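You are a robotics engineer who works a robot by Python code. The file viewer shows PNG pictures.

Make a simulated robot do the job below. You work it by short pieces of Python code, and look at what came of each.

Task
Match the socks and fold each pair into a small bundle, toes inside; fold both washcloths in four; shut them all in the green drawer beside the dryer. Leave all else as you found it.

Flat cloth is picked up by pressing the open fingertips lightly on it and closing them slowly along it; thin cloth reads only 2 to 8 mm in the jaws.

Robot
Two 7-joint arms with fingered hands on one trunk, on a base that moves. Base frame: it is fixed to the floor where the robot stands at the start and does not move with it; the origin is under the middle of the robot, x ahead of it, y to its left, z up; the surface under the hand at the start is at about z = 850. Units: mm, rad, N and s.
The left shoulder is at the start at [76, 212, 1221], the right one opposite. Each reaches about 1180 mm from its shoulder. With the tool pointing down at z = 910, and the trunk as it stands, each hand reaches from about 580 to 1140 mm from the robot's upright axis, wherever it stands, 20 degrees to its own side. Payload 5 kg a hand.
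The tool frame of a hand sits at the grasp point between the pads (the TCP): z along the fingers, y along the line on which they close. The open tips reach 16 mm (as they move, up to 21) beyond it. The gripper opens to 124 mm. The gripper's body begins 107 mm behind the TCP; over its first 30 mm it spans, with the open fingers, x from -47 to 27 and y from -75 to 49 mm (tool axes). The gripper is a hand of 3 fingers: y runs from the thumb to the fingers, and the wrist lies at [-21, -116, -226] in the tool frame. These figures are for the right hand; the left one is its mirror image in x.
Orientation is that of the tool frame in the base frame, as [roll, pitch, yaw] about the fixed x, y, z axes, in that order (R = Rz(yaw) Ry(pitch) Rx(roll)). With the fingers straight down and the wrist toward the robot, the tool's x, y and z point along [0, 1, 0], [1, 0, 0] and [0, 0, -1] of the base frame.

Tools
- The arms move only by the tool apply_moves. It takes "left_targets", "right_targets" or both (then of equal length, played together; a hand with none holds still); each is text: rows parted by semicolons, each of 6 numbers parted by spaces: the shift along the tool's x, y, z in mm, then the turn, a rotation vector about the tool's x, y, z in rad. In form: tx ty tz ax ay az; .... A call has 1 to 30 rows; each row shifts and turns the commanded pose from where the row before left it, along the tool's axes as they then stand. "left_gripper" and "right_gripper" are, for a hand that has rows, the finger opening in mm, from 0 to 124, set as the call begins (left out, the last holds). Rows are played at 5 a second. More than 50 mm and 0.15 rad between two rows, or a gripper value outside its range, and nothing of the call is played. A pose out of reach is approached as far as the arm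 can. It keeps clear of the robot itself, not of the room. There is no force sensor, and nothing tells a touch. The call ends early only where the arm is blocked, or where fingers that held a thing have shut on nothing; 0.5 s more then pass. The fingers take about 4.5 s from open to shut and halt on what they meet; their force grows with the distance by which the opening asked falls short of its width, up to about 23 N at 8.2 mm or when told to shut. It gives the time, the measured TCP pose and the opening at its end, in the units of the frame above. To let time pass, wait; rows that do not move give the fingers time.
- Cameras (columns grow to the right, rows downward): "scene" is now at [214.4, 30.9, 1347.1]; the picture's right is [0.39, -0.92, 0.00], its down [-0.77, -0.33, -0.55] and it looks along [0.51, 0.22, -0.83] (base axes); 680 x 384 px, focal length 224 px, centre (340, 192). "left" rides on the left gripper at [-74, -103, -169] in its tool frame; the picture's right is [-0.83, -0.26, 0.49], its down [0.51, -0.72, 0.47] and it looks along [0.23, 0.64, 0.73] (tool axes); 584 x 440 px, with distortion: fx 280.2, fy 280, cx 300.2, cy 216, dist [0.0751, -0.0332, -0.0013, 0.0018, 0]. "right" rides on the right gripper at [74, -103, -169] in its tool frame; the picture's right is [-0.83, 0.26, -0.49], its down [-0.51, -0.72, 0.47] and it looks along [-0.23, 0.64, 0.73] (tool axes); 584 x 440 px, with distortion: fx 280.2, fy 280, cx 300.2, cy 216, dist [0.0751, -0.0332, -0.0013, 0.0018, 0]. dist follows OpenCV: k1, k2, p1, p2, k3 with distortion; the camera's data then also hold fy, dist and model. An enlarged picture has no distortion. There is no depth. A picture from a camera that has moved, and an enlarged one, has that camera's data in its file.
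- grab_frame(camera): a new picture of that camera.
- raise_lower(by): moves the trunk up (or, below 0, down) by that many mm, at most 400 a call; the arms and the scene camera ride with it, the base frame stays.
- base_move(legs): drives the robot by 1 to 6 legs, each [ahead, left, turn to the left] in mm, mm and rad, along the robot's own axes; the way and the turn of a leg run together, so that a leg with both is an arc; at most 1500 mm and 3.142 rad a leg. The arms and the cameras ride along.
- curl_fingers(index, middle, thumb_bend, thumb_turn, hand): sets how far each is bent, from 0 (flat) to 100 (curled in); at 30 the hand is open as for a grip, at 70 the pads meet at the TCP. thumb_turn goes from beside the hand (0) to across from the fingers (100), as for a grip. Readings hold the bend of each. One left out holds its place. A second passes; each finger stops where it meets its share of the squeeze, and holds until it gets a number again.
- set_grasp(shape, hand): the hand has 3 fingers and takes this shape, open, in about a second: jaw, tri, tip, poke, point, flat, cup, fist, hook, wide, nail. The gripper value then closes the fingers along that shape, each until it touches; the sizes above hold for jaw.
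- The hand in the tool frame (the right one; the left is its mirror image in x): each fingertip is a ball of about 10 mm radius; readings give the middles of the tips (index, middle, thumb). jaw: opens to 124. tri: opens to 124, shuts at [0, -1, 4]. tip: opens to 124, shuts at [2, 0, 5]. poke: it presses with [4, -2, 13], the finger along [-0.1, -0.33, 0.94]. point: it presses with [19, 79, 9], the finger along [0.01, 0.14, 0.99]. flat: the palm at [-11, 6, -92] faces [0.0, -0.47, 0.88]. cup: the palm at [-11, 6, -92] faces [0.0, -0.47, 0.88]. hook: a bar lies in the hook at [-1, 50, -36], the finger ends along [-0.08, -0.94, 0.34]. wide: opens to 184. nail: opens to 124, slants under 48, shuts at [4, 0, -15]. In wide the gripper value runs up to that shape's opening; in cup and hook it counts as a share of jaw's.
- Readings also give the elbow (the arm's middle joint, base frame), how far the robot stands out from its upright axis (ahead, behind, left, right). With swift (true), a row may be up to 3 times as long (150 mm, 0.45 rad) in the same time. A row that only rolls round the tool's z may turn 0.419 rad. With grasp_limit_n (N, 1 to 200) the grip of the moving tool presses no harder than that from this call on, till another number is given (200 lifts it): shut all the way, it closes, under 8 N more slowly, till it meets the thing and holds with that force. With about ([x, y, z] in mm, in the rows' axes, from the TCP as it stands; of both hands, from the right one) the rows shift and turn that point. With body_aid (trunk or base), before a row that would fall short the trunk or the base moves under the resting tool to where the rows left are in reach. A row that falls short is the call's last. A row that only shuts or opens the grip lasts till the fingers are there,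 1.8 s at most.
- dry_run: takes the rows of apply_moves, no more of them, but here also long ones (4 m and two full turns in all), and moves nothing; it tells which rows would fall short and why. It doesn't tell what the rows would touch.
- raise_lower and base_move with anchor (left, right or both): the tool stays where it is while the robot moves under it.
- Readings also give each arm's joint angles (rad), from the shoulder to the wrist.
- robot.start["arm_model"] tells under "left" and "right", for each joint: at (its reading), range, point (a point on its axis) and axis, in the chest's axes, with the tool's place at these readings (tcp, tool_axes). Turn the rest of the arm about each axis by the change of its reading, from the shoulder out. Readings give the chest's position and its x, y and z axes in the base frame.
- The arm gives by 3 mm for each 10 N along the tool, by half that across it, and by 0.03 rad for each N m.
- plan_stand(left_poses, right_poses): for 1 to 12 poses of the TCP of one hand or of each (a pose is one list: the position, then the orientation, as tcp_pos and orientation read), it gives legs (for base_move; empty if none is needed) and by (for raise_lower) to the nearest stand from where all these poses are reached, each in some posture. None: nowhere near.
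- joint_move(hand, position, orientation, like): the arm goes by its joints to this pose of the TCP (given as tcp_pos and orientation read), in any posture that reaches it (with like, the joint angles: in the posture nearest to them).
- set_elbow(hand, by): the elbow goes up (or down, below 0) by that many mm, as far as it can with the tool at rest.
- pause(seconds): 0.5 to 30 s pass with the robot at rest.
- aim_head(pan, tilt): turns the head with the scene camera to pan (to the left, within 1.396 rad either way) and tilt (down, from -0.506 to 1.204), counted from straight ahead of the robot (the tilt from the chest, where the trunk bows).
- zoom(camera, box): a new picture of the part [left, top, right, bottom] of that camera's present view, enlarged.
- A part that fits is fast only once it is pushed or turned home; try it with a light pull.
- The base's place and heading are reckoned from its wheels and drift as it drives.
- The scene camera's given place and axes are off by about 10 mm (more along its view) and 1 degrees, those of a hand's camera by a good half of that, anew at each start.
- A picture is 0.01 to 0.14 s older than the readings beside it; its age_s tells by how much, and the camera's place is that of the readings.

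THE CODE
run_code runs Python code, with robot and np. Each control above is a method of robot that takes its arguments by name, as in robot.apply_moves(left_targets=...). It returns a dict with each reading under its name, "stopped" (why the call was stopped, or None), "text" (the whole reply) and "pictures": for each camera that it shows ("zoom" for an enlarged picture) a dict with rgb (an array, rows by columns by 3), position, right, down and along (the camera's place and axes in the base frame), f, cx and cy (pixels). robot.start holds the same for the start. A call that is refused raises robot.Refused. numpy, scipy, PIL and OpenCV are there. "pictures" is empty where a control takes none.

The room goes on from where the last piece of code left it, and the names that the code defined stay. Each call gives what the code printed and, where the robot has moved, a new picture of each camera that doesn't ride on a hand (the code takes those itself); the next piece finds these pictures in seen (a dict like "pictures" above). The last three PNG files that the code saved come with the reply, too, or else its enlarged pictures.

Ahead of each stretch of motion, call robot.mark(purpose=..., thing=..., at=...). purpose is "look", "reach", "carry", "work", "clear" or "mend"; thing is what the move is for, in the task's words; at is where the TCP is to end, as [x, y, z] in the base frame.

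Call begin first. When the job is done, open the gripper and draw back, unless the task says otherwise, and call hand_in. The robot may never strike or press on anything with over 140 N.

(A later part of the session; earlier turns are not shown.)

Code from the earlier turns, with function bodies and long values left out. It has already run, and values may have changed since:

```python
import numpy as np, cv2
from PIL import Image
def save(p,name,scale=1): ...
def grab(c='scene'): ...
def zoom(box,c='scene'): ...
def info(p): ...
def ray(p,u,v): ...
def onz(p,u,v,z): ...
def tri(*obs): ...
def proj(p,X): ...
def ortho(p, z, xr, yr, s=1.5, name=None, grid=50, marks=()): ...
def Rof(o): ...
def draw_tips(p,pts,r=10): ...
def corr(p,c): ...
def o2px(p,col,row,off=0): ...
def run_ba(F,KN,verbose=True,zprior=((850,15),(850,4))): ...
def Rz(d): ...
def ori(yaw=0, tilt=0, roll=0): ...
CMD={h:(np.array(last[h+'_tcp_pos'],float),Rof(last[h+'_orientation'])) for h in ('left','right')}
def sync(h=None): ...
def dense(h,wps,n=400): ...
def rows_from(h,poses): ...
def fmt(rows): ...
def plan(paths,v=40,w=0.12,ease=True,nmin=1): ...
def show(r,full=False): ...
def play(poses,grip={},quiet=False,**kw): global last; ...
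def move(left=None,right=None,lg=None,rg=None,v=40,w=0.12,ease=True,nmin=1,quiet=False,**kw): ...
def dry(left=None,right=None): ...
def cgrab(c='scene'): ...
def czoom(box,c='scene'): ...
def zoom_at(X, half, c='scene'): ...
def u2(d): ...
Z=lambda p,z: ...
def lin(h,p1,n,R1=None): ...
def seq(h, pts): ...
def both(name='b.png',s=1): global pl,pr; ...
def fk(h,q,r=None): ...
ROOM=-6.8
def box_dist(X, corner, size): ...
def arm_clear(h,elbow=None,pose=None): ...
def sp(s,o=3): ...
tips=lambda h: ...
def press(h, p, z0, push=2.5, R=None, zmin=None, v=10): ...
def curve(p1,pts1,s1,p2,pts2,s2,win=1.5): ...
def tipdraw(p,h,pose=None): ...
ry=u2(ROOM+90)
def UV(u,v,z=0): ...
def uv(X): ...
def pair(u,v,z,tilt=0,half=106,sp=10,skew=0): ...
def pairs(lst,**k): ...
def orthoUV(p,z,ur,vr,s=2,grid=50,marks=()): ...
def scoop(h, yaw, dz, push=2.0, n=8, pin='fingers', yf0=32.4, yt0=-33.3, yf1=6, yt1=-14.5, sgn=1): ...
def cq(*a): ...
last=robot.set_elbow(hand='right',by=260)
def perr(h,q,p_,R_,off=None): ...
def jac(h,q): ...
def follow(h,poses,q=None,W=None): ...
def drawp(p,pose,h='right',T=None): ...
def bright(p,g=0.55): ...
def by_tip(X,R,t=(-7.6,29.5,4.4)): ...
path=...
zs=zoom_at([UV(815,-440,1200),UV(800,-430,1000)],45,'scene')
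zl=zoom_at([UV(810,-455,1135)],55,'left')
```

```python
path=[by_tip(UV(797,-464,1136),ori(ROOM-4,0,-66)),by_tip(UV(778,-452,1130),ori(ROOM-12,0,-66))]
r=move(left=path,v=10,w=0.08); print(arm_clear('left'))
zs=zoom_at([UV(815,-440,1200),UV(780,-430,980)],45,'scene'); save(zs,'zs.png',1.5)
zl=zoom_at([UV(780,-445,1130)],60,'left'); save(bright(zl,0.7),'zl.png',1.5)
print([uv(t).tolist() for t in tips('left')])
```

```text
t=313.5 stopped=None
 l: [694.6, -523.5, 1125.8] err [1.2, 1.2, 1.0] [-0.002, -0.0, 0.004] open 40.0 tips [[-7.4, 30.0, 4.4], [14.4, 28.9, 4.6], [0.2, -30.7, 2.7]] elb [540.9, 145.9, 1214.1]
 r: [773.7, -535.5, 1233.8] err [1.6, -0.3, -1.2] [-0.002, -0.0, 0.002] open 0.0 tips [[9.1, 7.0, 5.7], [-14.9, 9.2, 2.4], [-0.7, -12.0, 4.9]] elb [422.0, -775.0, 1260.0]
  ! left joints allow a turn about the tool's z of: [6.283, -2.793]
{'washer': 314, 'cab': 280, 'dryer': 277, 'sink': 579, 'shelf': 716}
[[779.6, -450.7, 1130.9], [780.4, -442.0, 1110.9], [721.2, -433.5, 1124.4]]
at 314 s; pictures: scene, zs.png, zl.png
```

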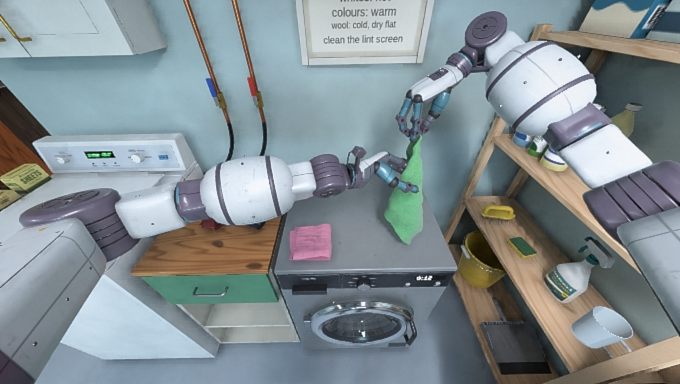

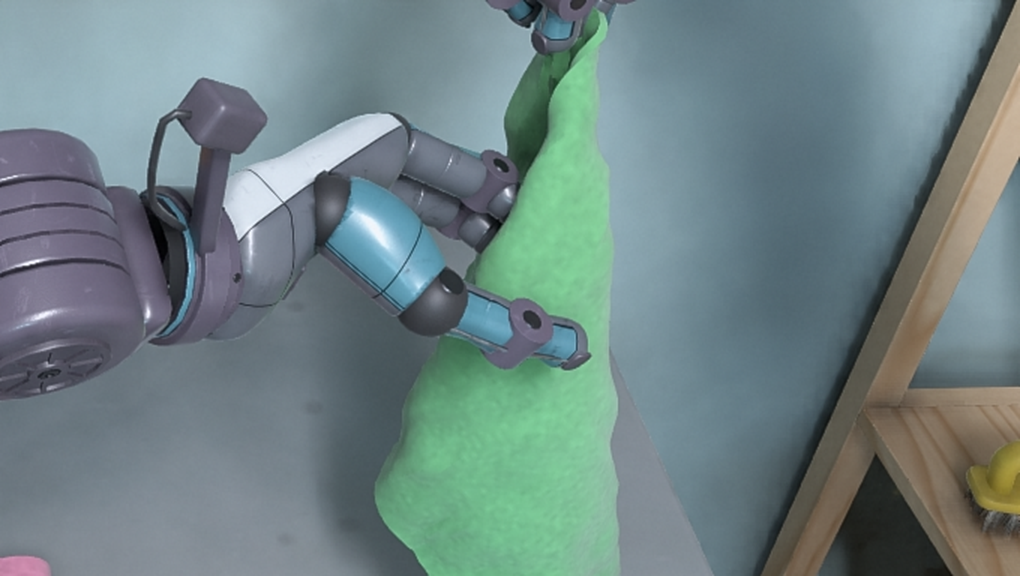

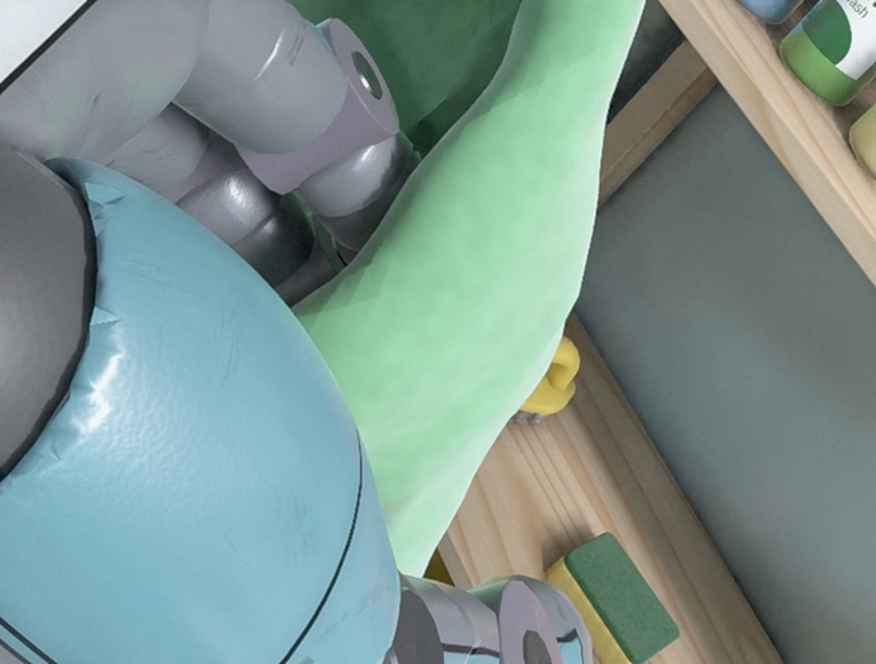

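```python
path=[by_tip(UV(779,-446,1090),ori(ROOM-14,0,-66)),by_tip(UV(778,-436,1036),ori(ROOM-18,0,-64))]
r=move(left=path,v=14,w=0.08); print(arm_clear('left'))
zs=zoom_at([UV(800,-430,1100),UV(780,-430,960)],55,'scene'); save(zs,'zs.png',1.5)
zl=zoom_at([UV(772,-428,1028)],60,'left'); save(bright(zl,0.7),'zl.png',1.5)
print([uv(t).tolist() for t in tips('left')])
```

```text
t=317.7 stopped=None
 l: [697.7, -505.0, 1031.6] err [0.5, 1.1, 0.5] [-0.005, -0.002, -0.001] open 40.0 tips [[-7.4, 30.0, 4.4], [14.4, 28.9, 4.6], [0.2, -30.7, 2.7]] elb [549.2, 140.9, 1234.9]
 r: [773.6, -535.4, 1234.0] err [1.5, -0.2, -1.0] [-0.002, -0.002, 0.002] open 0.0 tips [[9.1, 7.0, 5.7], [-14.9, 9.2, 2.4], [-0.7, -12.0, 4.9]] elb [422.0, -774.9, 1261.0]
  ! left joints allow a turn about the tool's z of: [6.283, -2.967]
{'washer': 329, 'cab': 235, 'dryer': 201, 'sink': 573, 'shelf': 738}
[[779.0, -434.8, 1036.4], [780.8, -425.6, 1016.7], [722.6, -411.7, 1030.2]]
at 318 s; pictures: scene, zs.png, zl.png
```

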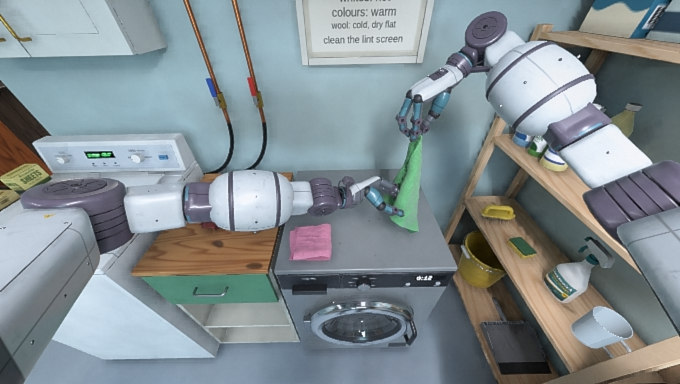

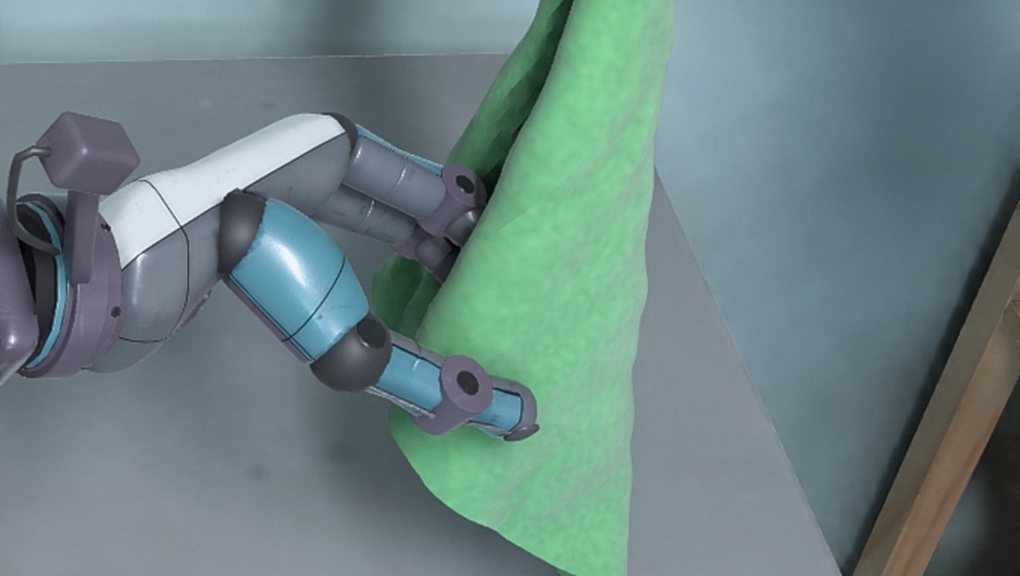

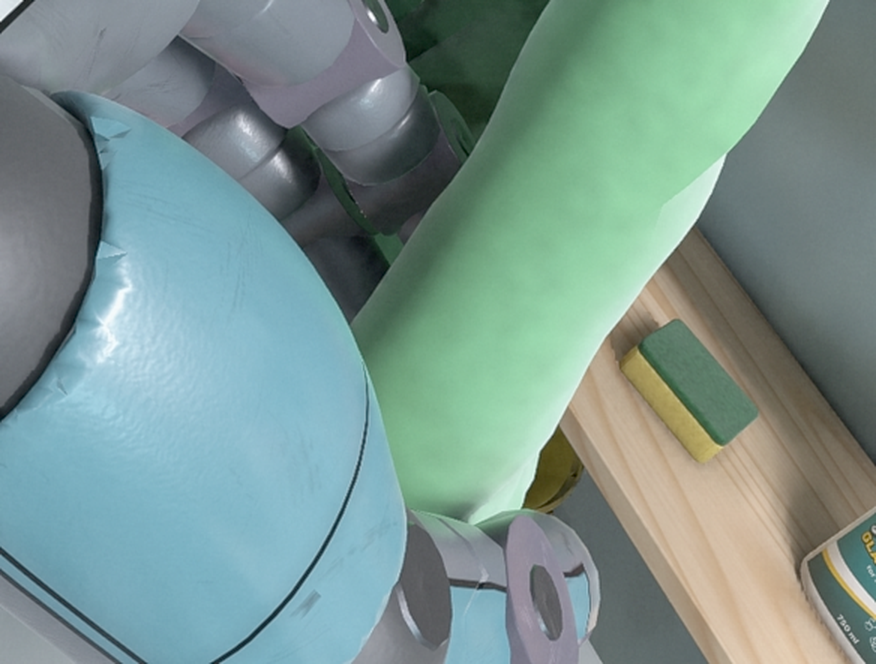

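```python
p0,R0l=CMD['left']
p1=p0-R0l[:,2]*6+np.array([0,0,-7.])
robot.mark(purpose='reach',thing='green washcloth second corner',at=p1.tolist())
r=play({'left':seq('left',[(p1,4),(p1,6)])},{'left':0})
zs=zoom_at([UV(800,-430,1100),UV(760,-430,960)],55,'scene'); save(zs,'zs.png',1.5)
zl=zoom_at([p1],60,'left'); save(bright(zl,0.7),'zl.png',1.5)
```

```text
t=320.9 stopped=None
 l: [699.8, -499.9, 1027.8] err [0.4, 1.3, 1.1] [-0.005, -0.002, -0.001] open 0.0 tips [[-8.4, 7.9, 5.1], [15.9, 6.3, 4.9], [0.0, -7.8, 3.8]] elb [548.9, 143.0, 1237.9]
 r: [773.7, -535.4, 1234.0] err [1.6, -0.2, -1.0] [-0.002, -0.002, 0.002] open 0.0 tips [[9.1, 7.0, 5.7], [-14.9, 9.2, 2.4], [-0.7, -12.0, 4.9]] elb [422.0, -774.9, 1261.0]
  ! left joints allow a turn about the tool's z of: [6.283, -2.967]
at 322 s; pictures: scene, zs.png, zl.png
```

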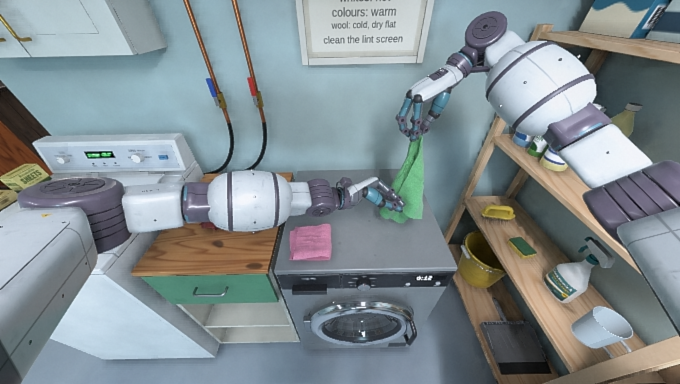

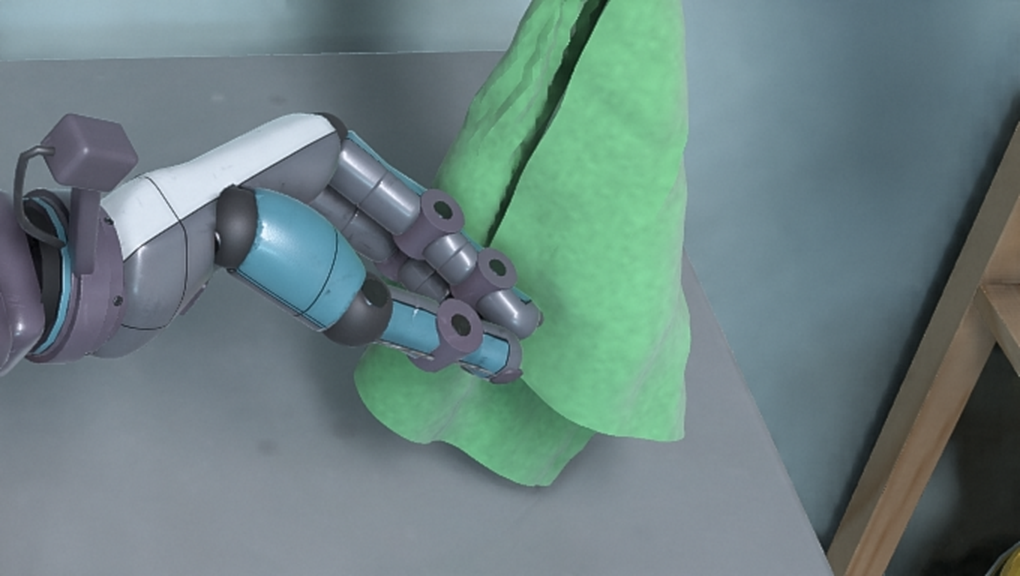

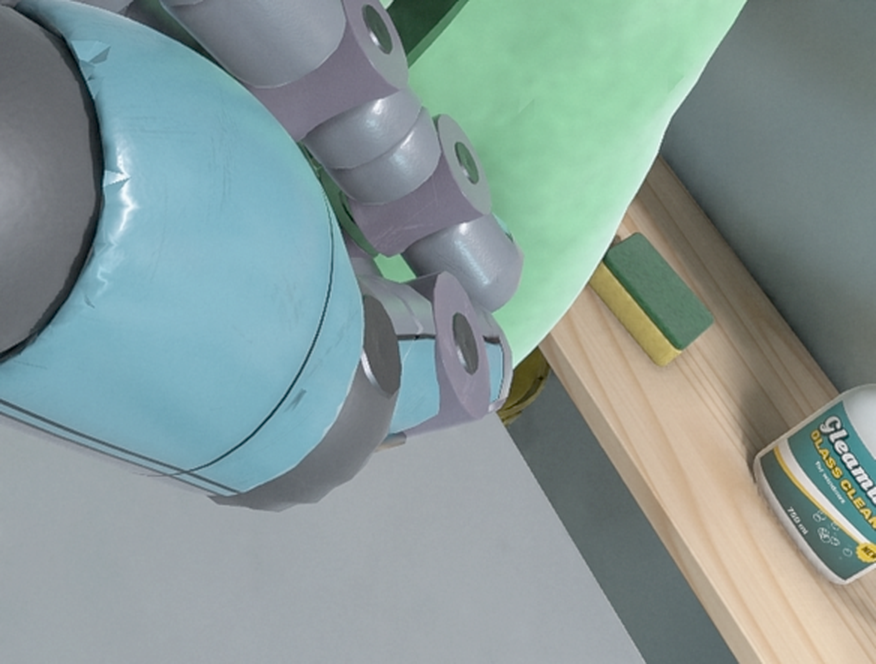

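```python
rp=[(UV(830,-440,1250),ori(ROOM+95,4,-65))]
lp=[(UV(770,-340,1035),ori(ROOM-18,0,-62))]
dry(left=lp,right=rp)
P=plan({'left':lp,'right':rp},30,0.1)
print(last['right_joint angles'])
for q,e in follow('right',P['right'])[::2]: print(q.round(2),e.round())
print(arm_clear('right',e,P['right'][-1]))
```

```text
every row is in reach
left fingertips at the last pose, as now bent (base frame): [[724.0, -437.0, 1041.0], [731.0, -427.0, 1019.0], [716.0, -425.0, 1032.0]]
right fingertips at the last pose, as now bent (base frame): [[775.0, -528.0, 1239.0], [782.0, -527.0, 1262.0], [777.0, -547.0, 1247.0]]
[1.566, 0.653, -0.841, 1.271, 1.953, -1.765, -1.122]
[ 1.56  0.67 -0.83  1.31  1.94 -1.74 -1.13] [ 416. -781. 1259.]
[ 1.51  0.73 -0.79  1.45  1.88 -1.6  -1.15] [ 391. -804. 1248.]
[ 1.45  0.8  -0.75  1.6   1.81 -1.45 -1.18] [ 361. -826. 1235.]
[ 1.37  0.87 -0.71  1.73  1.73 -1.29 -1.21] [ 330. -845. 1222.]
[ 1.29  0.93 -0.67  1.85  1.64 -1.11 -1.23] [ 298. -861. 1209.]
[ 1.2   0.98 -0.63  1.96  1.52 -0.93 -1.24] [ 267. -873. 1196.]
[ 1.11  1.01 -0.61  2.04  1.39 -0.76 -1.24] [ 241. -880. 1185.]
{'washer': 1068, 'cab': 716, 'dryer': 373, 'sink': 225, 'shelf': 81}
at 324 s; pictures: scene
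```

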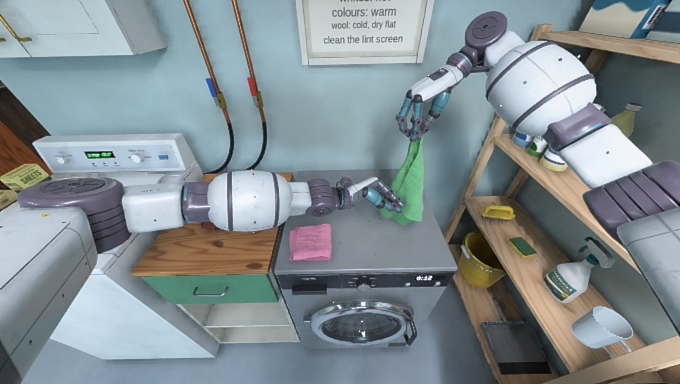

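```python
robot.mark(purpose='mend',thing='green washcloth, free its corner',at=UV(830,-440,1250).tolist())
r=play(P,{'left':44}); print(arm_clear('right'))
zs=zoom_at([UV(830,-440,1250),UV(830,-440,880)],60,'scene'); save(zs,'zs.png',1.5)
both('b.png',1.3)
```

```text
t=327.8 stopped=None
 l: [725.9, -427.6, 1036.3] err [1.6, 1.2, 1.3] [-0.001, -0.002, 0.001] open 45.0 tips [[-7.8, 29.4, 5.3], [16.3, 31.8, 5.3], [0.1, -33.3, 2.9]] elb [548.1, 170.1, 1326.9]
 r: [773.4, -535.2, 1248.9] err [1.3, -0.0, -1.1] [-0.003, -0.0, 0.002] open 0.0 tips [[7.8, 6.6, 6.0], [-15.4, 9.1, 2.8], [-1.7, -10.9, 5.5]] elb [236.1, -882.0, 1183.0]
  ! left joints allow a turn about the tool's z of: [6.109, -0.524]
  ! right joints allow a turn about the tool's z of: [4.014, -3.665]
{'washer': 1068, 'cab': 716, 'dryer': 373, 'sink': 223, 'shelf': 81}
at 329 s; pictures: scene, zs.png, b.png
```

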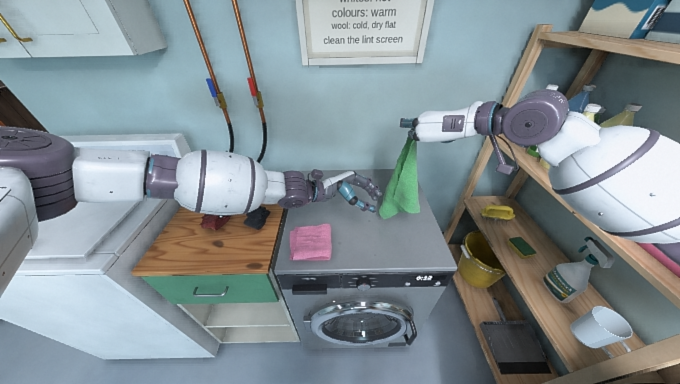

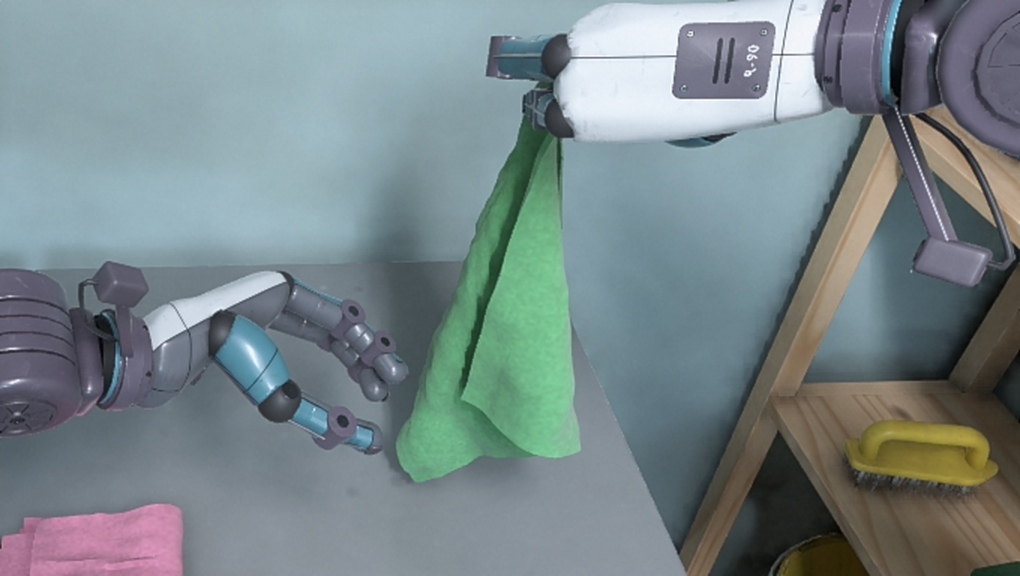

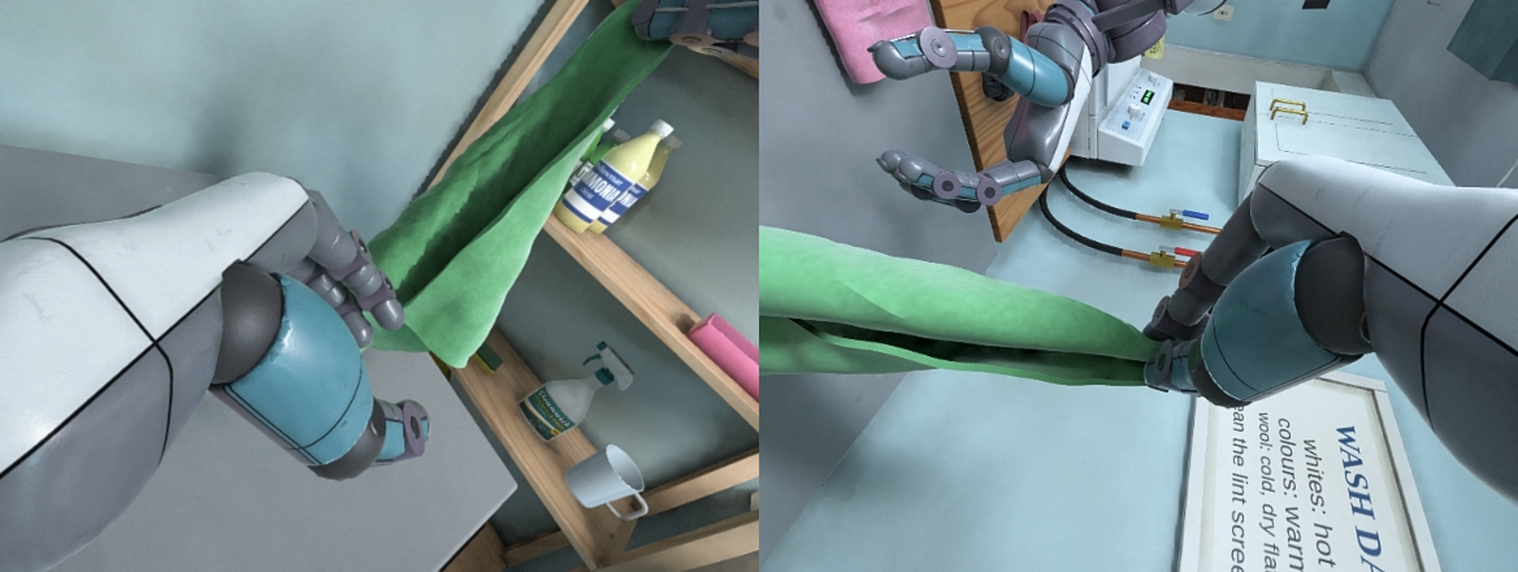

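```python
zs=zoom_at([UV(830,-440,1080),UV(830,-440,890)],55,'scene'); save(zs,'zs.png',1.5)
zl=zoom_at([UV(830,-430,1150),UV(830,-420,930)],50,'left'); save(bright(zl,0.75),'zl.png',1.5)
zr=czoom([0,150,200,320],'right'); save(bright(zr,0.75),'zr.png',1.5)
```

```text
at 329 s; pictures: zs.png, zl.png, zr.png
```

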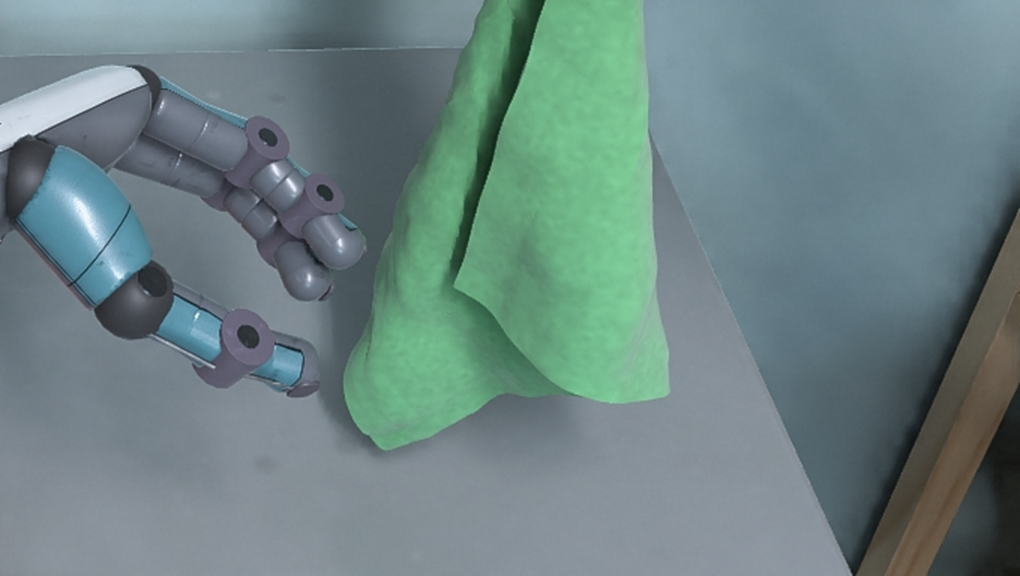

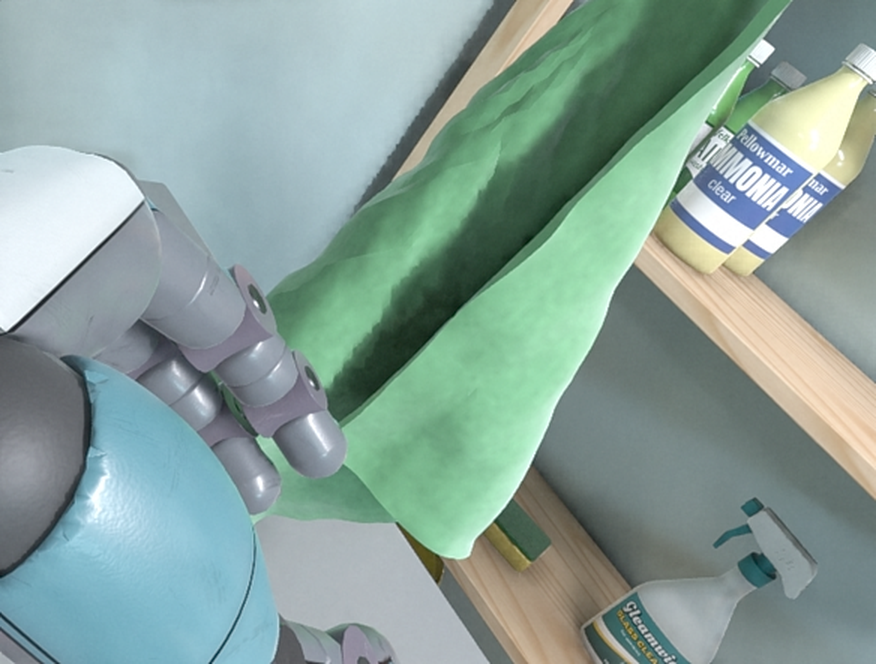

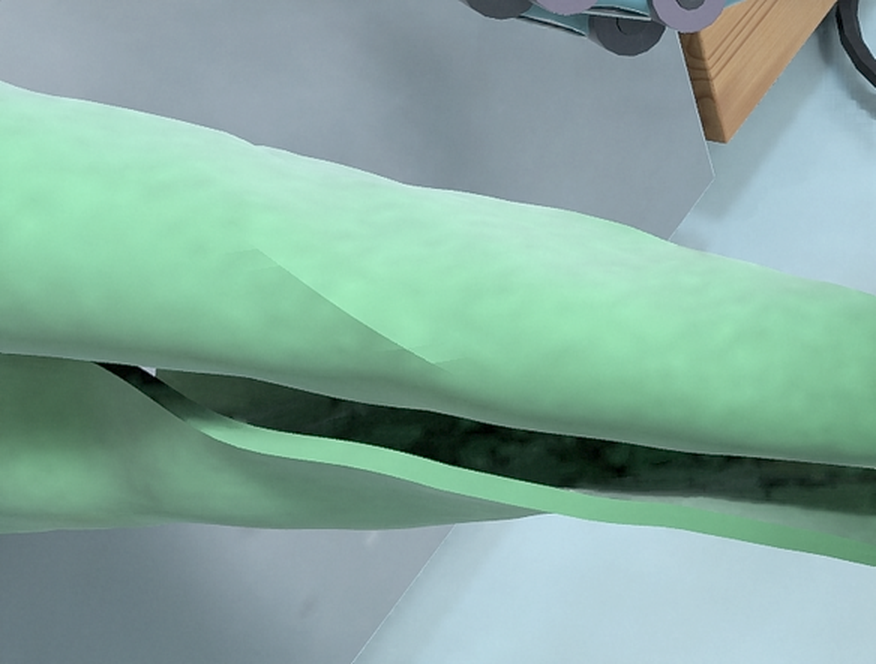

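```python
zs=zoom_at([UV(830,-440,1200),UV(830,-440,930)],45,'scene'); save(zs,'zs.png',1.5)
def epi(p1,px,s1,p2,s2,name,rng=(150,400)):
    im=cv2.resize(p2['rgb'],None,fx=s2,fy=s2,interpolation=cv2.INTER_CUBIC)
    for i,a in enumerate(px):
        o,d=ray(p1,a[0]/s1,a[1]/s1)
        ts=np.arange(rng[0],rng[1]+1,10); X=o+np.outer(ts,d); u,v=proj(p2,X)
        for k in range(len(ts)):
            c=(int(u[k]*s2),int(v[k]*s2)); cv2.circle(im,c,2 if ts[k]%50 else 4,(255,0,0),-1)
            if ts[k]%50==0: cv2.putText(im,f'{i}:{ts[k]}',(c[0]+4,c[1]-4),0,0.4,(255,255,0),1)
    Image.fromarray(im).save(name)
pxE=[(345,425),(400,372),(460,312),(530,247),(600,175),(680,100),(750,25)]
epi(zl,pxE,1.5,zs,1.5,'a.png',(150,330))
```

```text
at 329 s; pictures: zs.png, a.png
```

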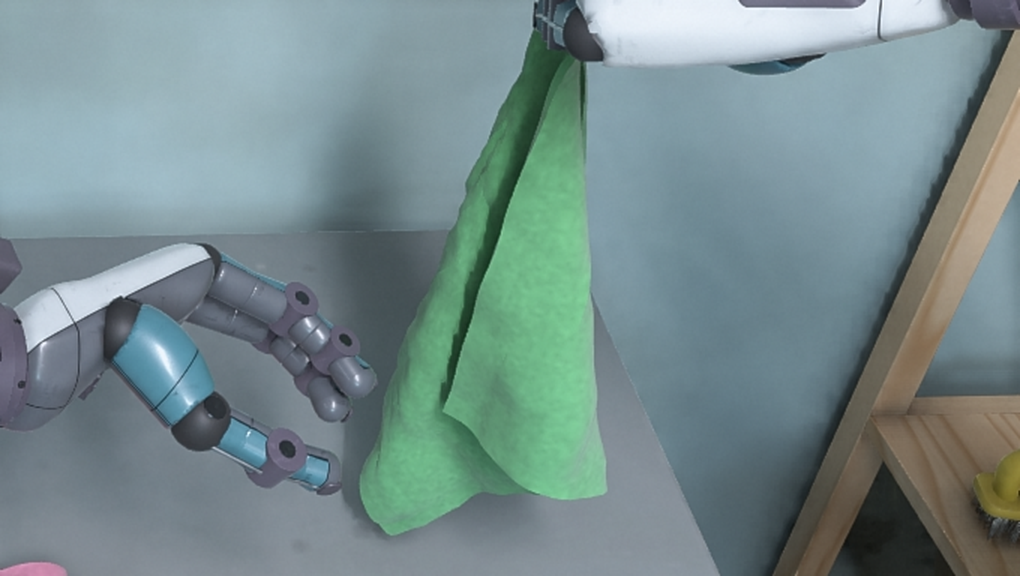

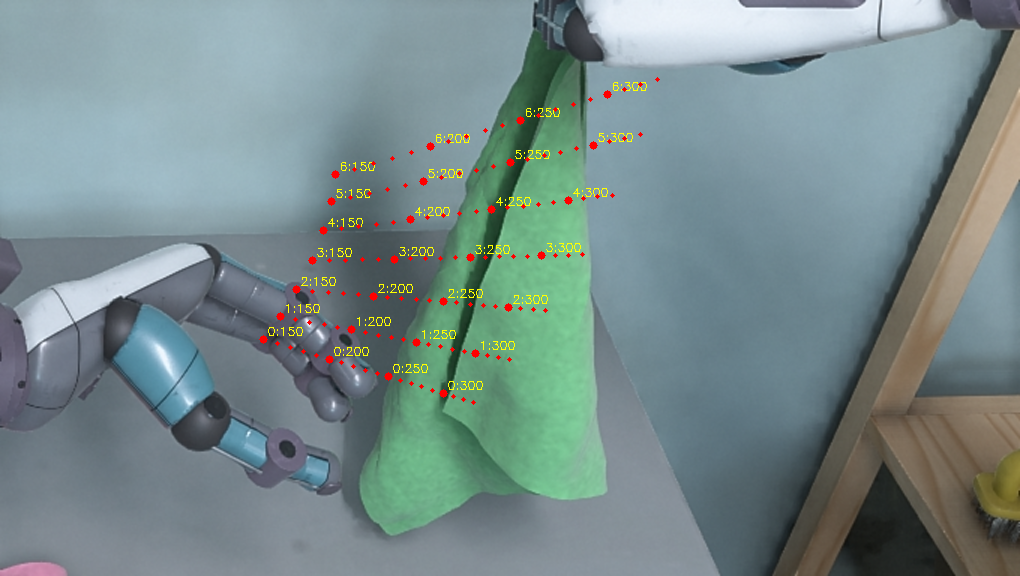

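```python
for a,t in zip(pxE,[306,289,275,264,258,256,258]):
    o,d=ray(zl,a[0]/1.5,a[1]/1.5); print(uv(o+t*d))
print(uv(zl['position']))
for px in [(335,385),(400,290),(470,205),(560,100)]:
    o,d=ray(zl,px[0]/1.5,px[1]/1.5); print([uv(o+(v-o@ry)/(d@ry)*d).tolist() for v in (-420,-435,-450)])
for z in (880,900,920,960,980,1000): print(z,[uv(onz(zs,a/1.5,b/1.5,z)).tolist() for a,b in [(390,533),(443,410),(605,492)]])
```

```text
[ 831.5 -417.  1007.8]
[ 829.2 -419.5 1041.5]
[ 827.4 -421.4 1074.8]
[ 824.2 -423.3 1107.7]
[ 823.  -425.  1137.9]
[ 820.7 -427.6 1166.6]
[ 821.  -430.2 1190.6]
[ 716.3 -194.5 1183.4]
[[848.2, -420.0, 1012.6], [857.0, -435.0, 1001.2], [865.7, -450.0, 989.9]]
[[851.3, -420.0, 1062.5], [860.3, -435.0, 1054.4], [869.3, -450.0, 1046.4]]
[[849.9, -420.0, 1103.6], [858.8, -435.0, 1098.3], [867.7, -450.0, 1093.0]]
[[847.5, -420.0, 1146.7], [856.3, -435.0, 1144.3], [865.0, -450.0, 1141.8]]
880 [[846.1, -399.7, 880.0], [961.4, -454.3, 880.0], [879.3, -544.1, 880.0]]
900 [[827.4, -394.7, 900.0], [939.1, -447.6, 900.0], [859.6, -534.5, 900.0]]
920 [[808.8, -389.6, 920.0], [916.8, -440.8, 920.0], [839.9, -524.9, 920.0]]
960 [[771.6, -379.6, 960.0], [872.3, -427.3, 960.0], [800.6, -505.7, 960.0]]
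980 [[752.9, -374.5, 980.0], [850.0, -420.5, 980.0], [780.9, -496.1, 980.0]]
1000 [[734.3, -369.5, 1000.0], [827.7, -413.7, 1000.0], [761.2, -486.5, 1000.0]]
at 329 s; pictures: none, as the robot has not moved
```

```python
Pm,Rm_=np.array(last['left_tcp_pos']),Rof(last['left_orientation'])
for n,a,b in [('dip',(345,340),(312,380)),('pip',(302,298),(256,298)),('tip',(357,378),(316,448))]:
    X,e=tri((zs,a[0]/1.5,a[1]/1.5),(zl,b[0]/1.5,b[1]/1.5)); print(n,(Rm_.T@(X-Pm)).round(1),e)
print(last['left_fingertips'],last['left_bend'])
for yaw in (10,20,30):
    path=[by_tip(UV(838,-395,1072),ori(ROOM+yaw,0,-72),(-8,50,5)),by_tip(UV(843,-445,1072),ori(ROOM+yaw,0,-72),(-8,50,5))]
    dry(left=path)
    Q=plan({'left':path},20,0.08)
    q,e=follow('left',Q['left'])[-1]; print(q.round(2),e.round(),arm_clear('left',e,Q['left'][-1]))
```

```text
dip [-20.1  46.2 -12.3] [1.3, 1.3]
pip [-22.8  54.3 -42.9] [1.0, 1.0]
tip [-9.3 36.9  4. ] [1.9, 1.9]
[[-7.8, 29.4, 5.3], [16.3, 31.8, 5.3], [0.1, -33.3, 2.9]] [56.0, 56.0, 55.0, 100.0]
every row is in reach
left fingertips at the last pose, as now bent (base frame): [[767.0, -542.0, 1073.0], [767.0, -534.0, 1050.0], [703.0, -541.0, 1066.0]]
[ 0.95  0.38 -1.    1.86  0.19 -0.67  1.99] [ 439.   73. 1006.] {'washer': 327, 'cab': 168, 'dryer': 151, 'sink': 488, 'shelf': 671}
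every row is in reach
left fingertips at the last pose, as now bent (base frame): [[767.0, -545.0, 1073.0], [766.0, -537.0, 1050.0], [704.0, -555.0, 1066.0]]
[ 0.87  0.28 -0.95  1.89 -0.06 -0.85  2.1 ] [413.  31. 972.] {'washer': 373, 'cab': 180, 'dryer': 148, 'sink': 444, 'shelf': 633}
every row is in reach
left fingertips at the last pose, as now bent (base frame): [[768.0, -548.0, 1073.0], [766.0, -541.0, 1050.0], [708.0, -569.0, 1066.0]]
[ 0.82  0.18 -0.95  1.89 -0.28 -1.01  2.19] [392. -14. 951.] {'washer': 421, 'cab': 202, 'dryer': 150, 'sink': 401, 'shelf': 590}
at 329 s; pictures: scene
```

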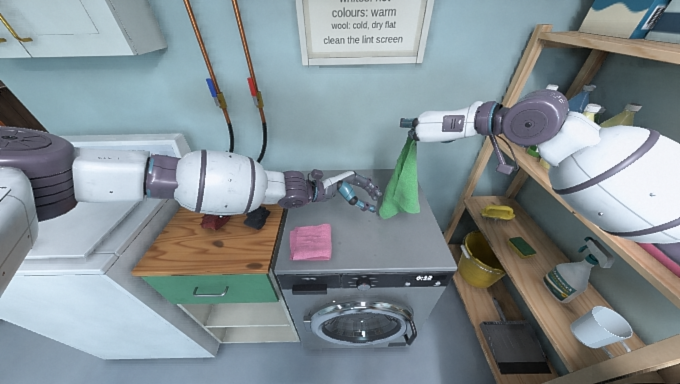

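```python
robot.mark(purpose='reach',thing='green washcloth second corner',at=UV(790,-440,1030).tolist())
RL=ori(ROOM+5,0,-74)
path=[by_tip(UV(820,-365,1060),ori(ROOM-4,0,-69),(-8,55,5)),by_tip(UV(834,-400,1072),RL,(-8,55,5))]
r=move(left=path,lg=90,v=10,w=0.06); print(arm_clear('left'))
zs=zoom_at([UV(830,-420,1100),UV(830,-420,1000)],45,'scene'); save(zs,'zs.png',1.5)
zl=zoom_at([UV(835,-420,1060)],55,'left'); save(bright(zl,0.75),'zl.png',1.5)
print([uv(t).tolist() for t in tips('left')])
```

```text
t=331.3 stopped=None
 l: [727.5, -486.0, 1067.3] err [1.5, 1.2, 1.6] [-0.003, 0.004, -0.003] open 88.8 tips [[-8.0, 54.7, 4.4], [16.1, 54.7, 5.6], [-0.1, -55.4, 3.4]] elb [438.9, 138.1, 1034.0]
 r: [773.1, -534.9, 1249.0] err [1.0, 0.3, -1.0] [-0.002, 0.0, 0.001] open 0.0 tips [[7.8, 6.6, 6.0], [-15.4, 9.1, 2.8], [-1.7, -10.9, 5.5]] elb [236.1, -882.0, 1183.0]
  ! left joints allow a turn about the tool's z of: [6.283, -2.269]
{'washer': 282, 'cab': 169, 'dryer': 160, 'sink': 535, 'shelf': 734}
[[835.0, -397.9, 1073.7], [834.5, -392.4, 1050.2], [725.1, -404.7, 1066.5]]
at 331 s; pictures: scene, zs.png, zl.png
```

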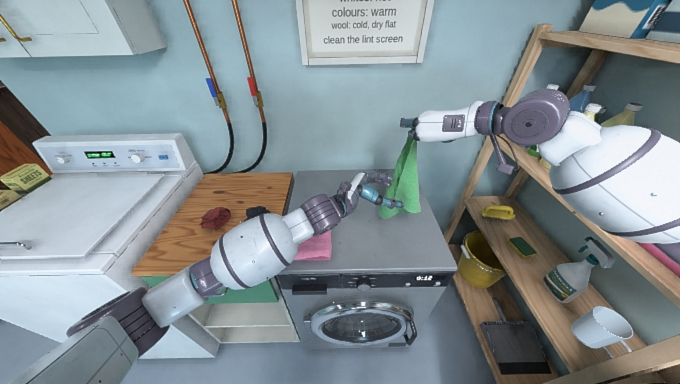

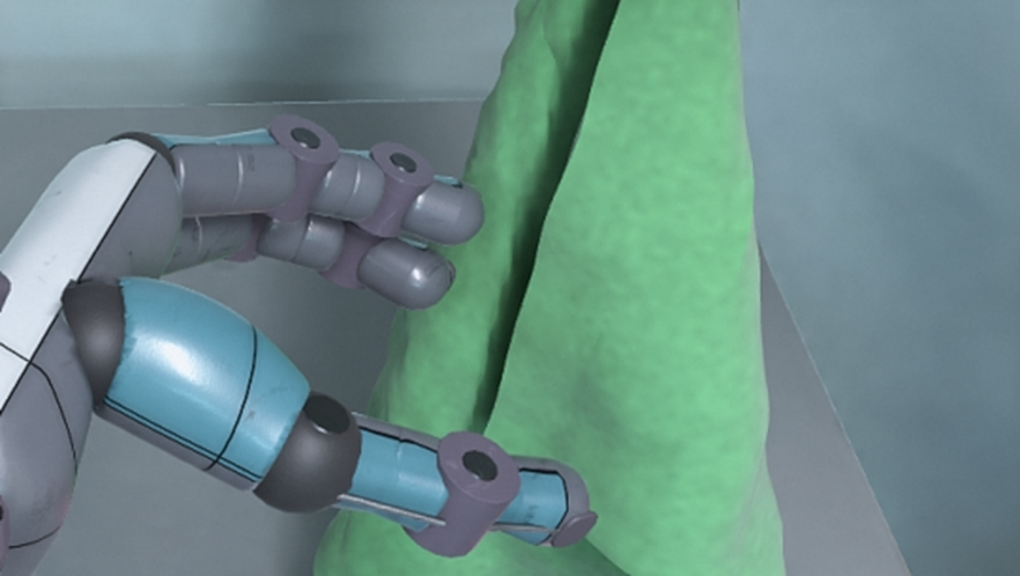

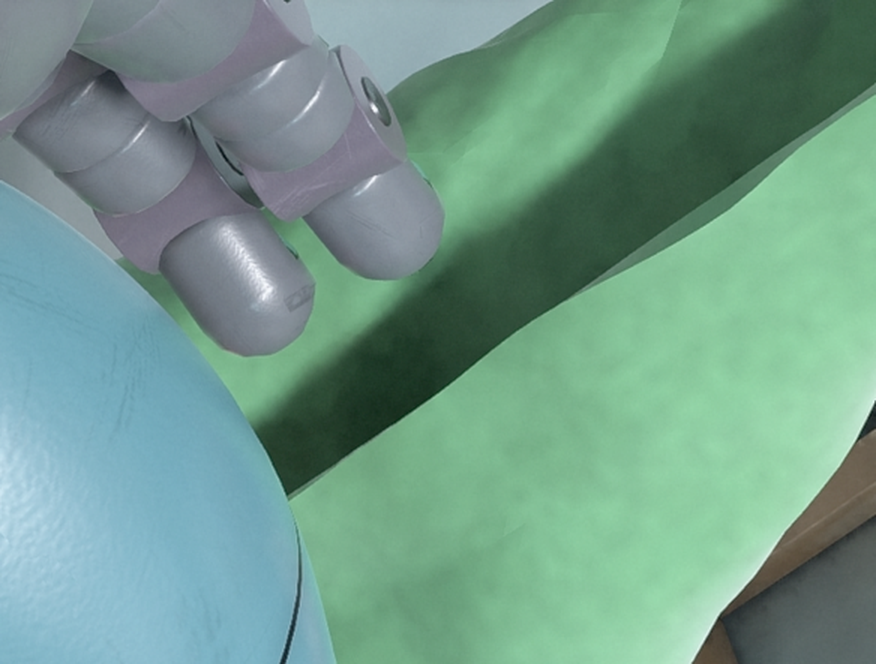

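```python
for n,a,b in [('index',(455,213),(392,228)),('middle',(420,276),(258,302))]:
    X,e=tri((zs,a[0]/1.5,a[1]/1.5),(zl,b[0]/1.5,b[1]/1.5)); print(n,uv(X),e)
eA=cq(zl,[(290,495),(370,438),(440,390),(510,337),(575,293),(660,240),(760,175)],1.5,zs,[(492,420),(505,365),(520,310),(540,240),(558,180),(580,125),(605,40)],1.5,3)
```

```text
index [ 844.1 -402.9 1070.2] [1.2, 1.2]
middle [ 845.  -395.7 1045.6] [1.9, 1.9]
[[829.9, -420.5, 1018.7], [828.7, -421.1, 1039.1], [827.5, -421.9, 1055.6], [827.5, -423.0, 1071.0], [826.7, -423.9, 1084.7], [825.1, -425.2, 1101.2], [824.8, -427.7, 1119.1]]
at 331 s; pictures: none, as the robot has not moved
```

```python
p0=CMD['left'][0]
r=move(left=[(p0+UV(2,-20,0),RL),(p0+UV(1,-46,-3),RL)],v=10)
zs=zoom_at([UV(830,-420,1100),UV(830,-420,1000)],45,'scene'); save(zs,'zs.png',1.5)
zl=zoom_at([UV(825,-430,1060)],60,'left'); save(bright(zl,0.75),'zl.png',1.5)
print([uv(t).tolist() for t in tips('left')])
```

```text
t=333.1 stopped=None
 l: [722.6, -532.0, 1063.5] err [1.0, 1.0, 0.8] [-0.003, 0.004, -0.003] open 88.8 tips [[-8.0, 54.7, 4.4], [16.1, 54.7, 5.6], [-0.1, -55.4, 3.4]] elb [445.0, 94.0, 1018.0]
 r: [773.1, -535.2, 1248.8] err [1.0, -0.0, -1.2] [-0.002, 0.0, 0.001] open 0.0 tips [[7.8, 6.6, 6.0], [-15.4, 9.1, 2.8], [-1.7, -10.9, 5.5]] elb [236.1, -882.0, 1183.0]
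  ! left joints allow a turn about the tool's z of: [6.283, -2.269]
[[835.6, -444.2, 1069.9], [835.0, -438.6, 1046.4], [725.6, -451.0, 1062.7]]
at 334 s; pictures: scene, zs.png, zl.png
```

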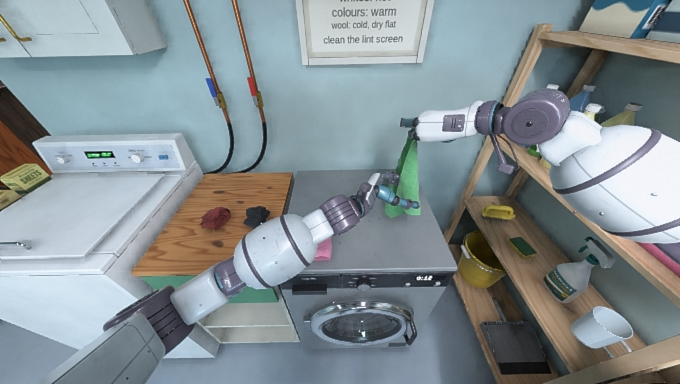

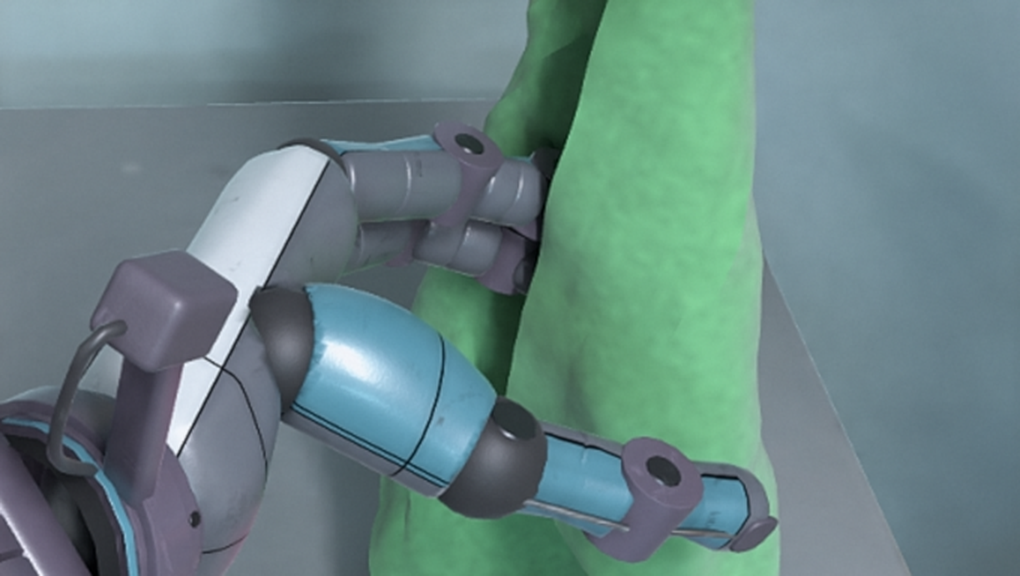

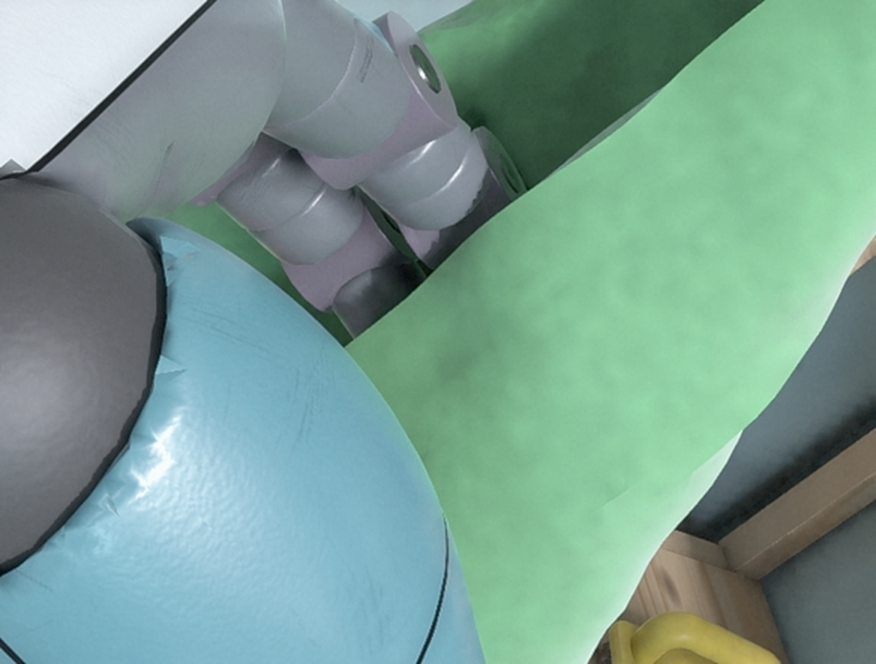

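```python
n=12; poses=[]
tip0=tips('left')[0]-(np.array(last['left_tcp_pos'])-CMD['left'][0])
for i in range(1,n+2):
    f=min(1,i/n); fo=min(1,max(0,(i-0.3)/11.3)); s=f*f*(3-2*f); sz=min(1,i/8); sz=sz*sz*(3-2*sz)
    X=tip0+UV(-18*s,-1*s,-31*sz); R=ori(ROOM+5-18*s,0,-74+4*s)
    poses.append(by_tip(X,R,(-8,54.7+(24-54.7)*fo,4.6)))
r=play({'left':poses},{'left':28})
zs=zoom_at([UV(820,-420,1070),UV(820,-420,990)],45,'scene'); save(zs,'zs.png',1.5)
zl=zoom_at([UV(810,-430,1030)],55,'left'); save(bright(zl,0.75),'zl.png',1.5)
print([uv(t).tolist() for t in tips('left')])
```

```text
t=337.2 stopped=None
 l: [740.0, -524.0, 1033.1] err [2.1, 1.1, 1.0] [-0.006, -0.003, -0.002] open 27.5 tips [[-7.5, 23.6, 5.5], [16.0, 23.7, 4.8], [0.4, -25.4, 4.3]] elb [542.0, 122.0, 1188.0]
 r: [773.2, -535.1, 1249.0] err [1.1, 0.1, -1.0] [-0.002, 0.0, 0.001] open 0.0 tips [[7.8, 6.6, 6.0], [-15.4, 9.1, 2.8], [-1.7, -10.9, 5.5]] elb [236.1, -882.0, 1183.0]
  ! left joints allow a turn about the tool's z of: [6.283, -3.142]
[[818.2, -445.4, 1038.3], [820.2, -437.0, 1016.4], [771.2, -431.0, 1031.3]]
at 338 s; pictures: scene, zs.png, zl.png
```

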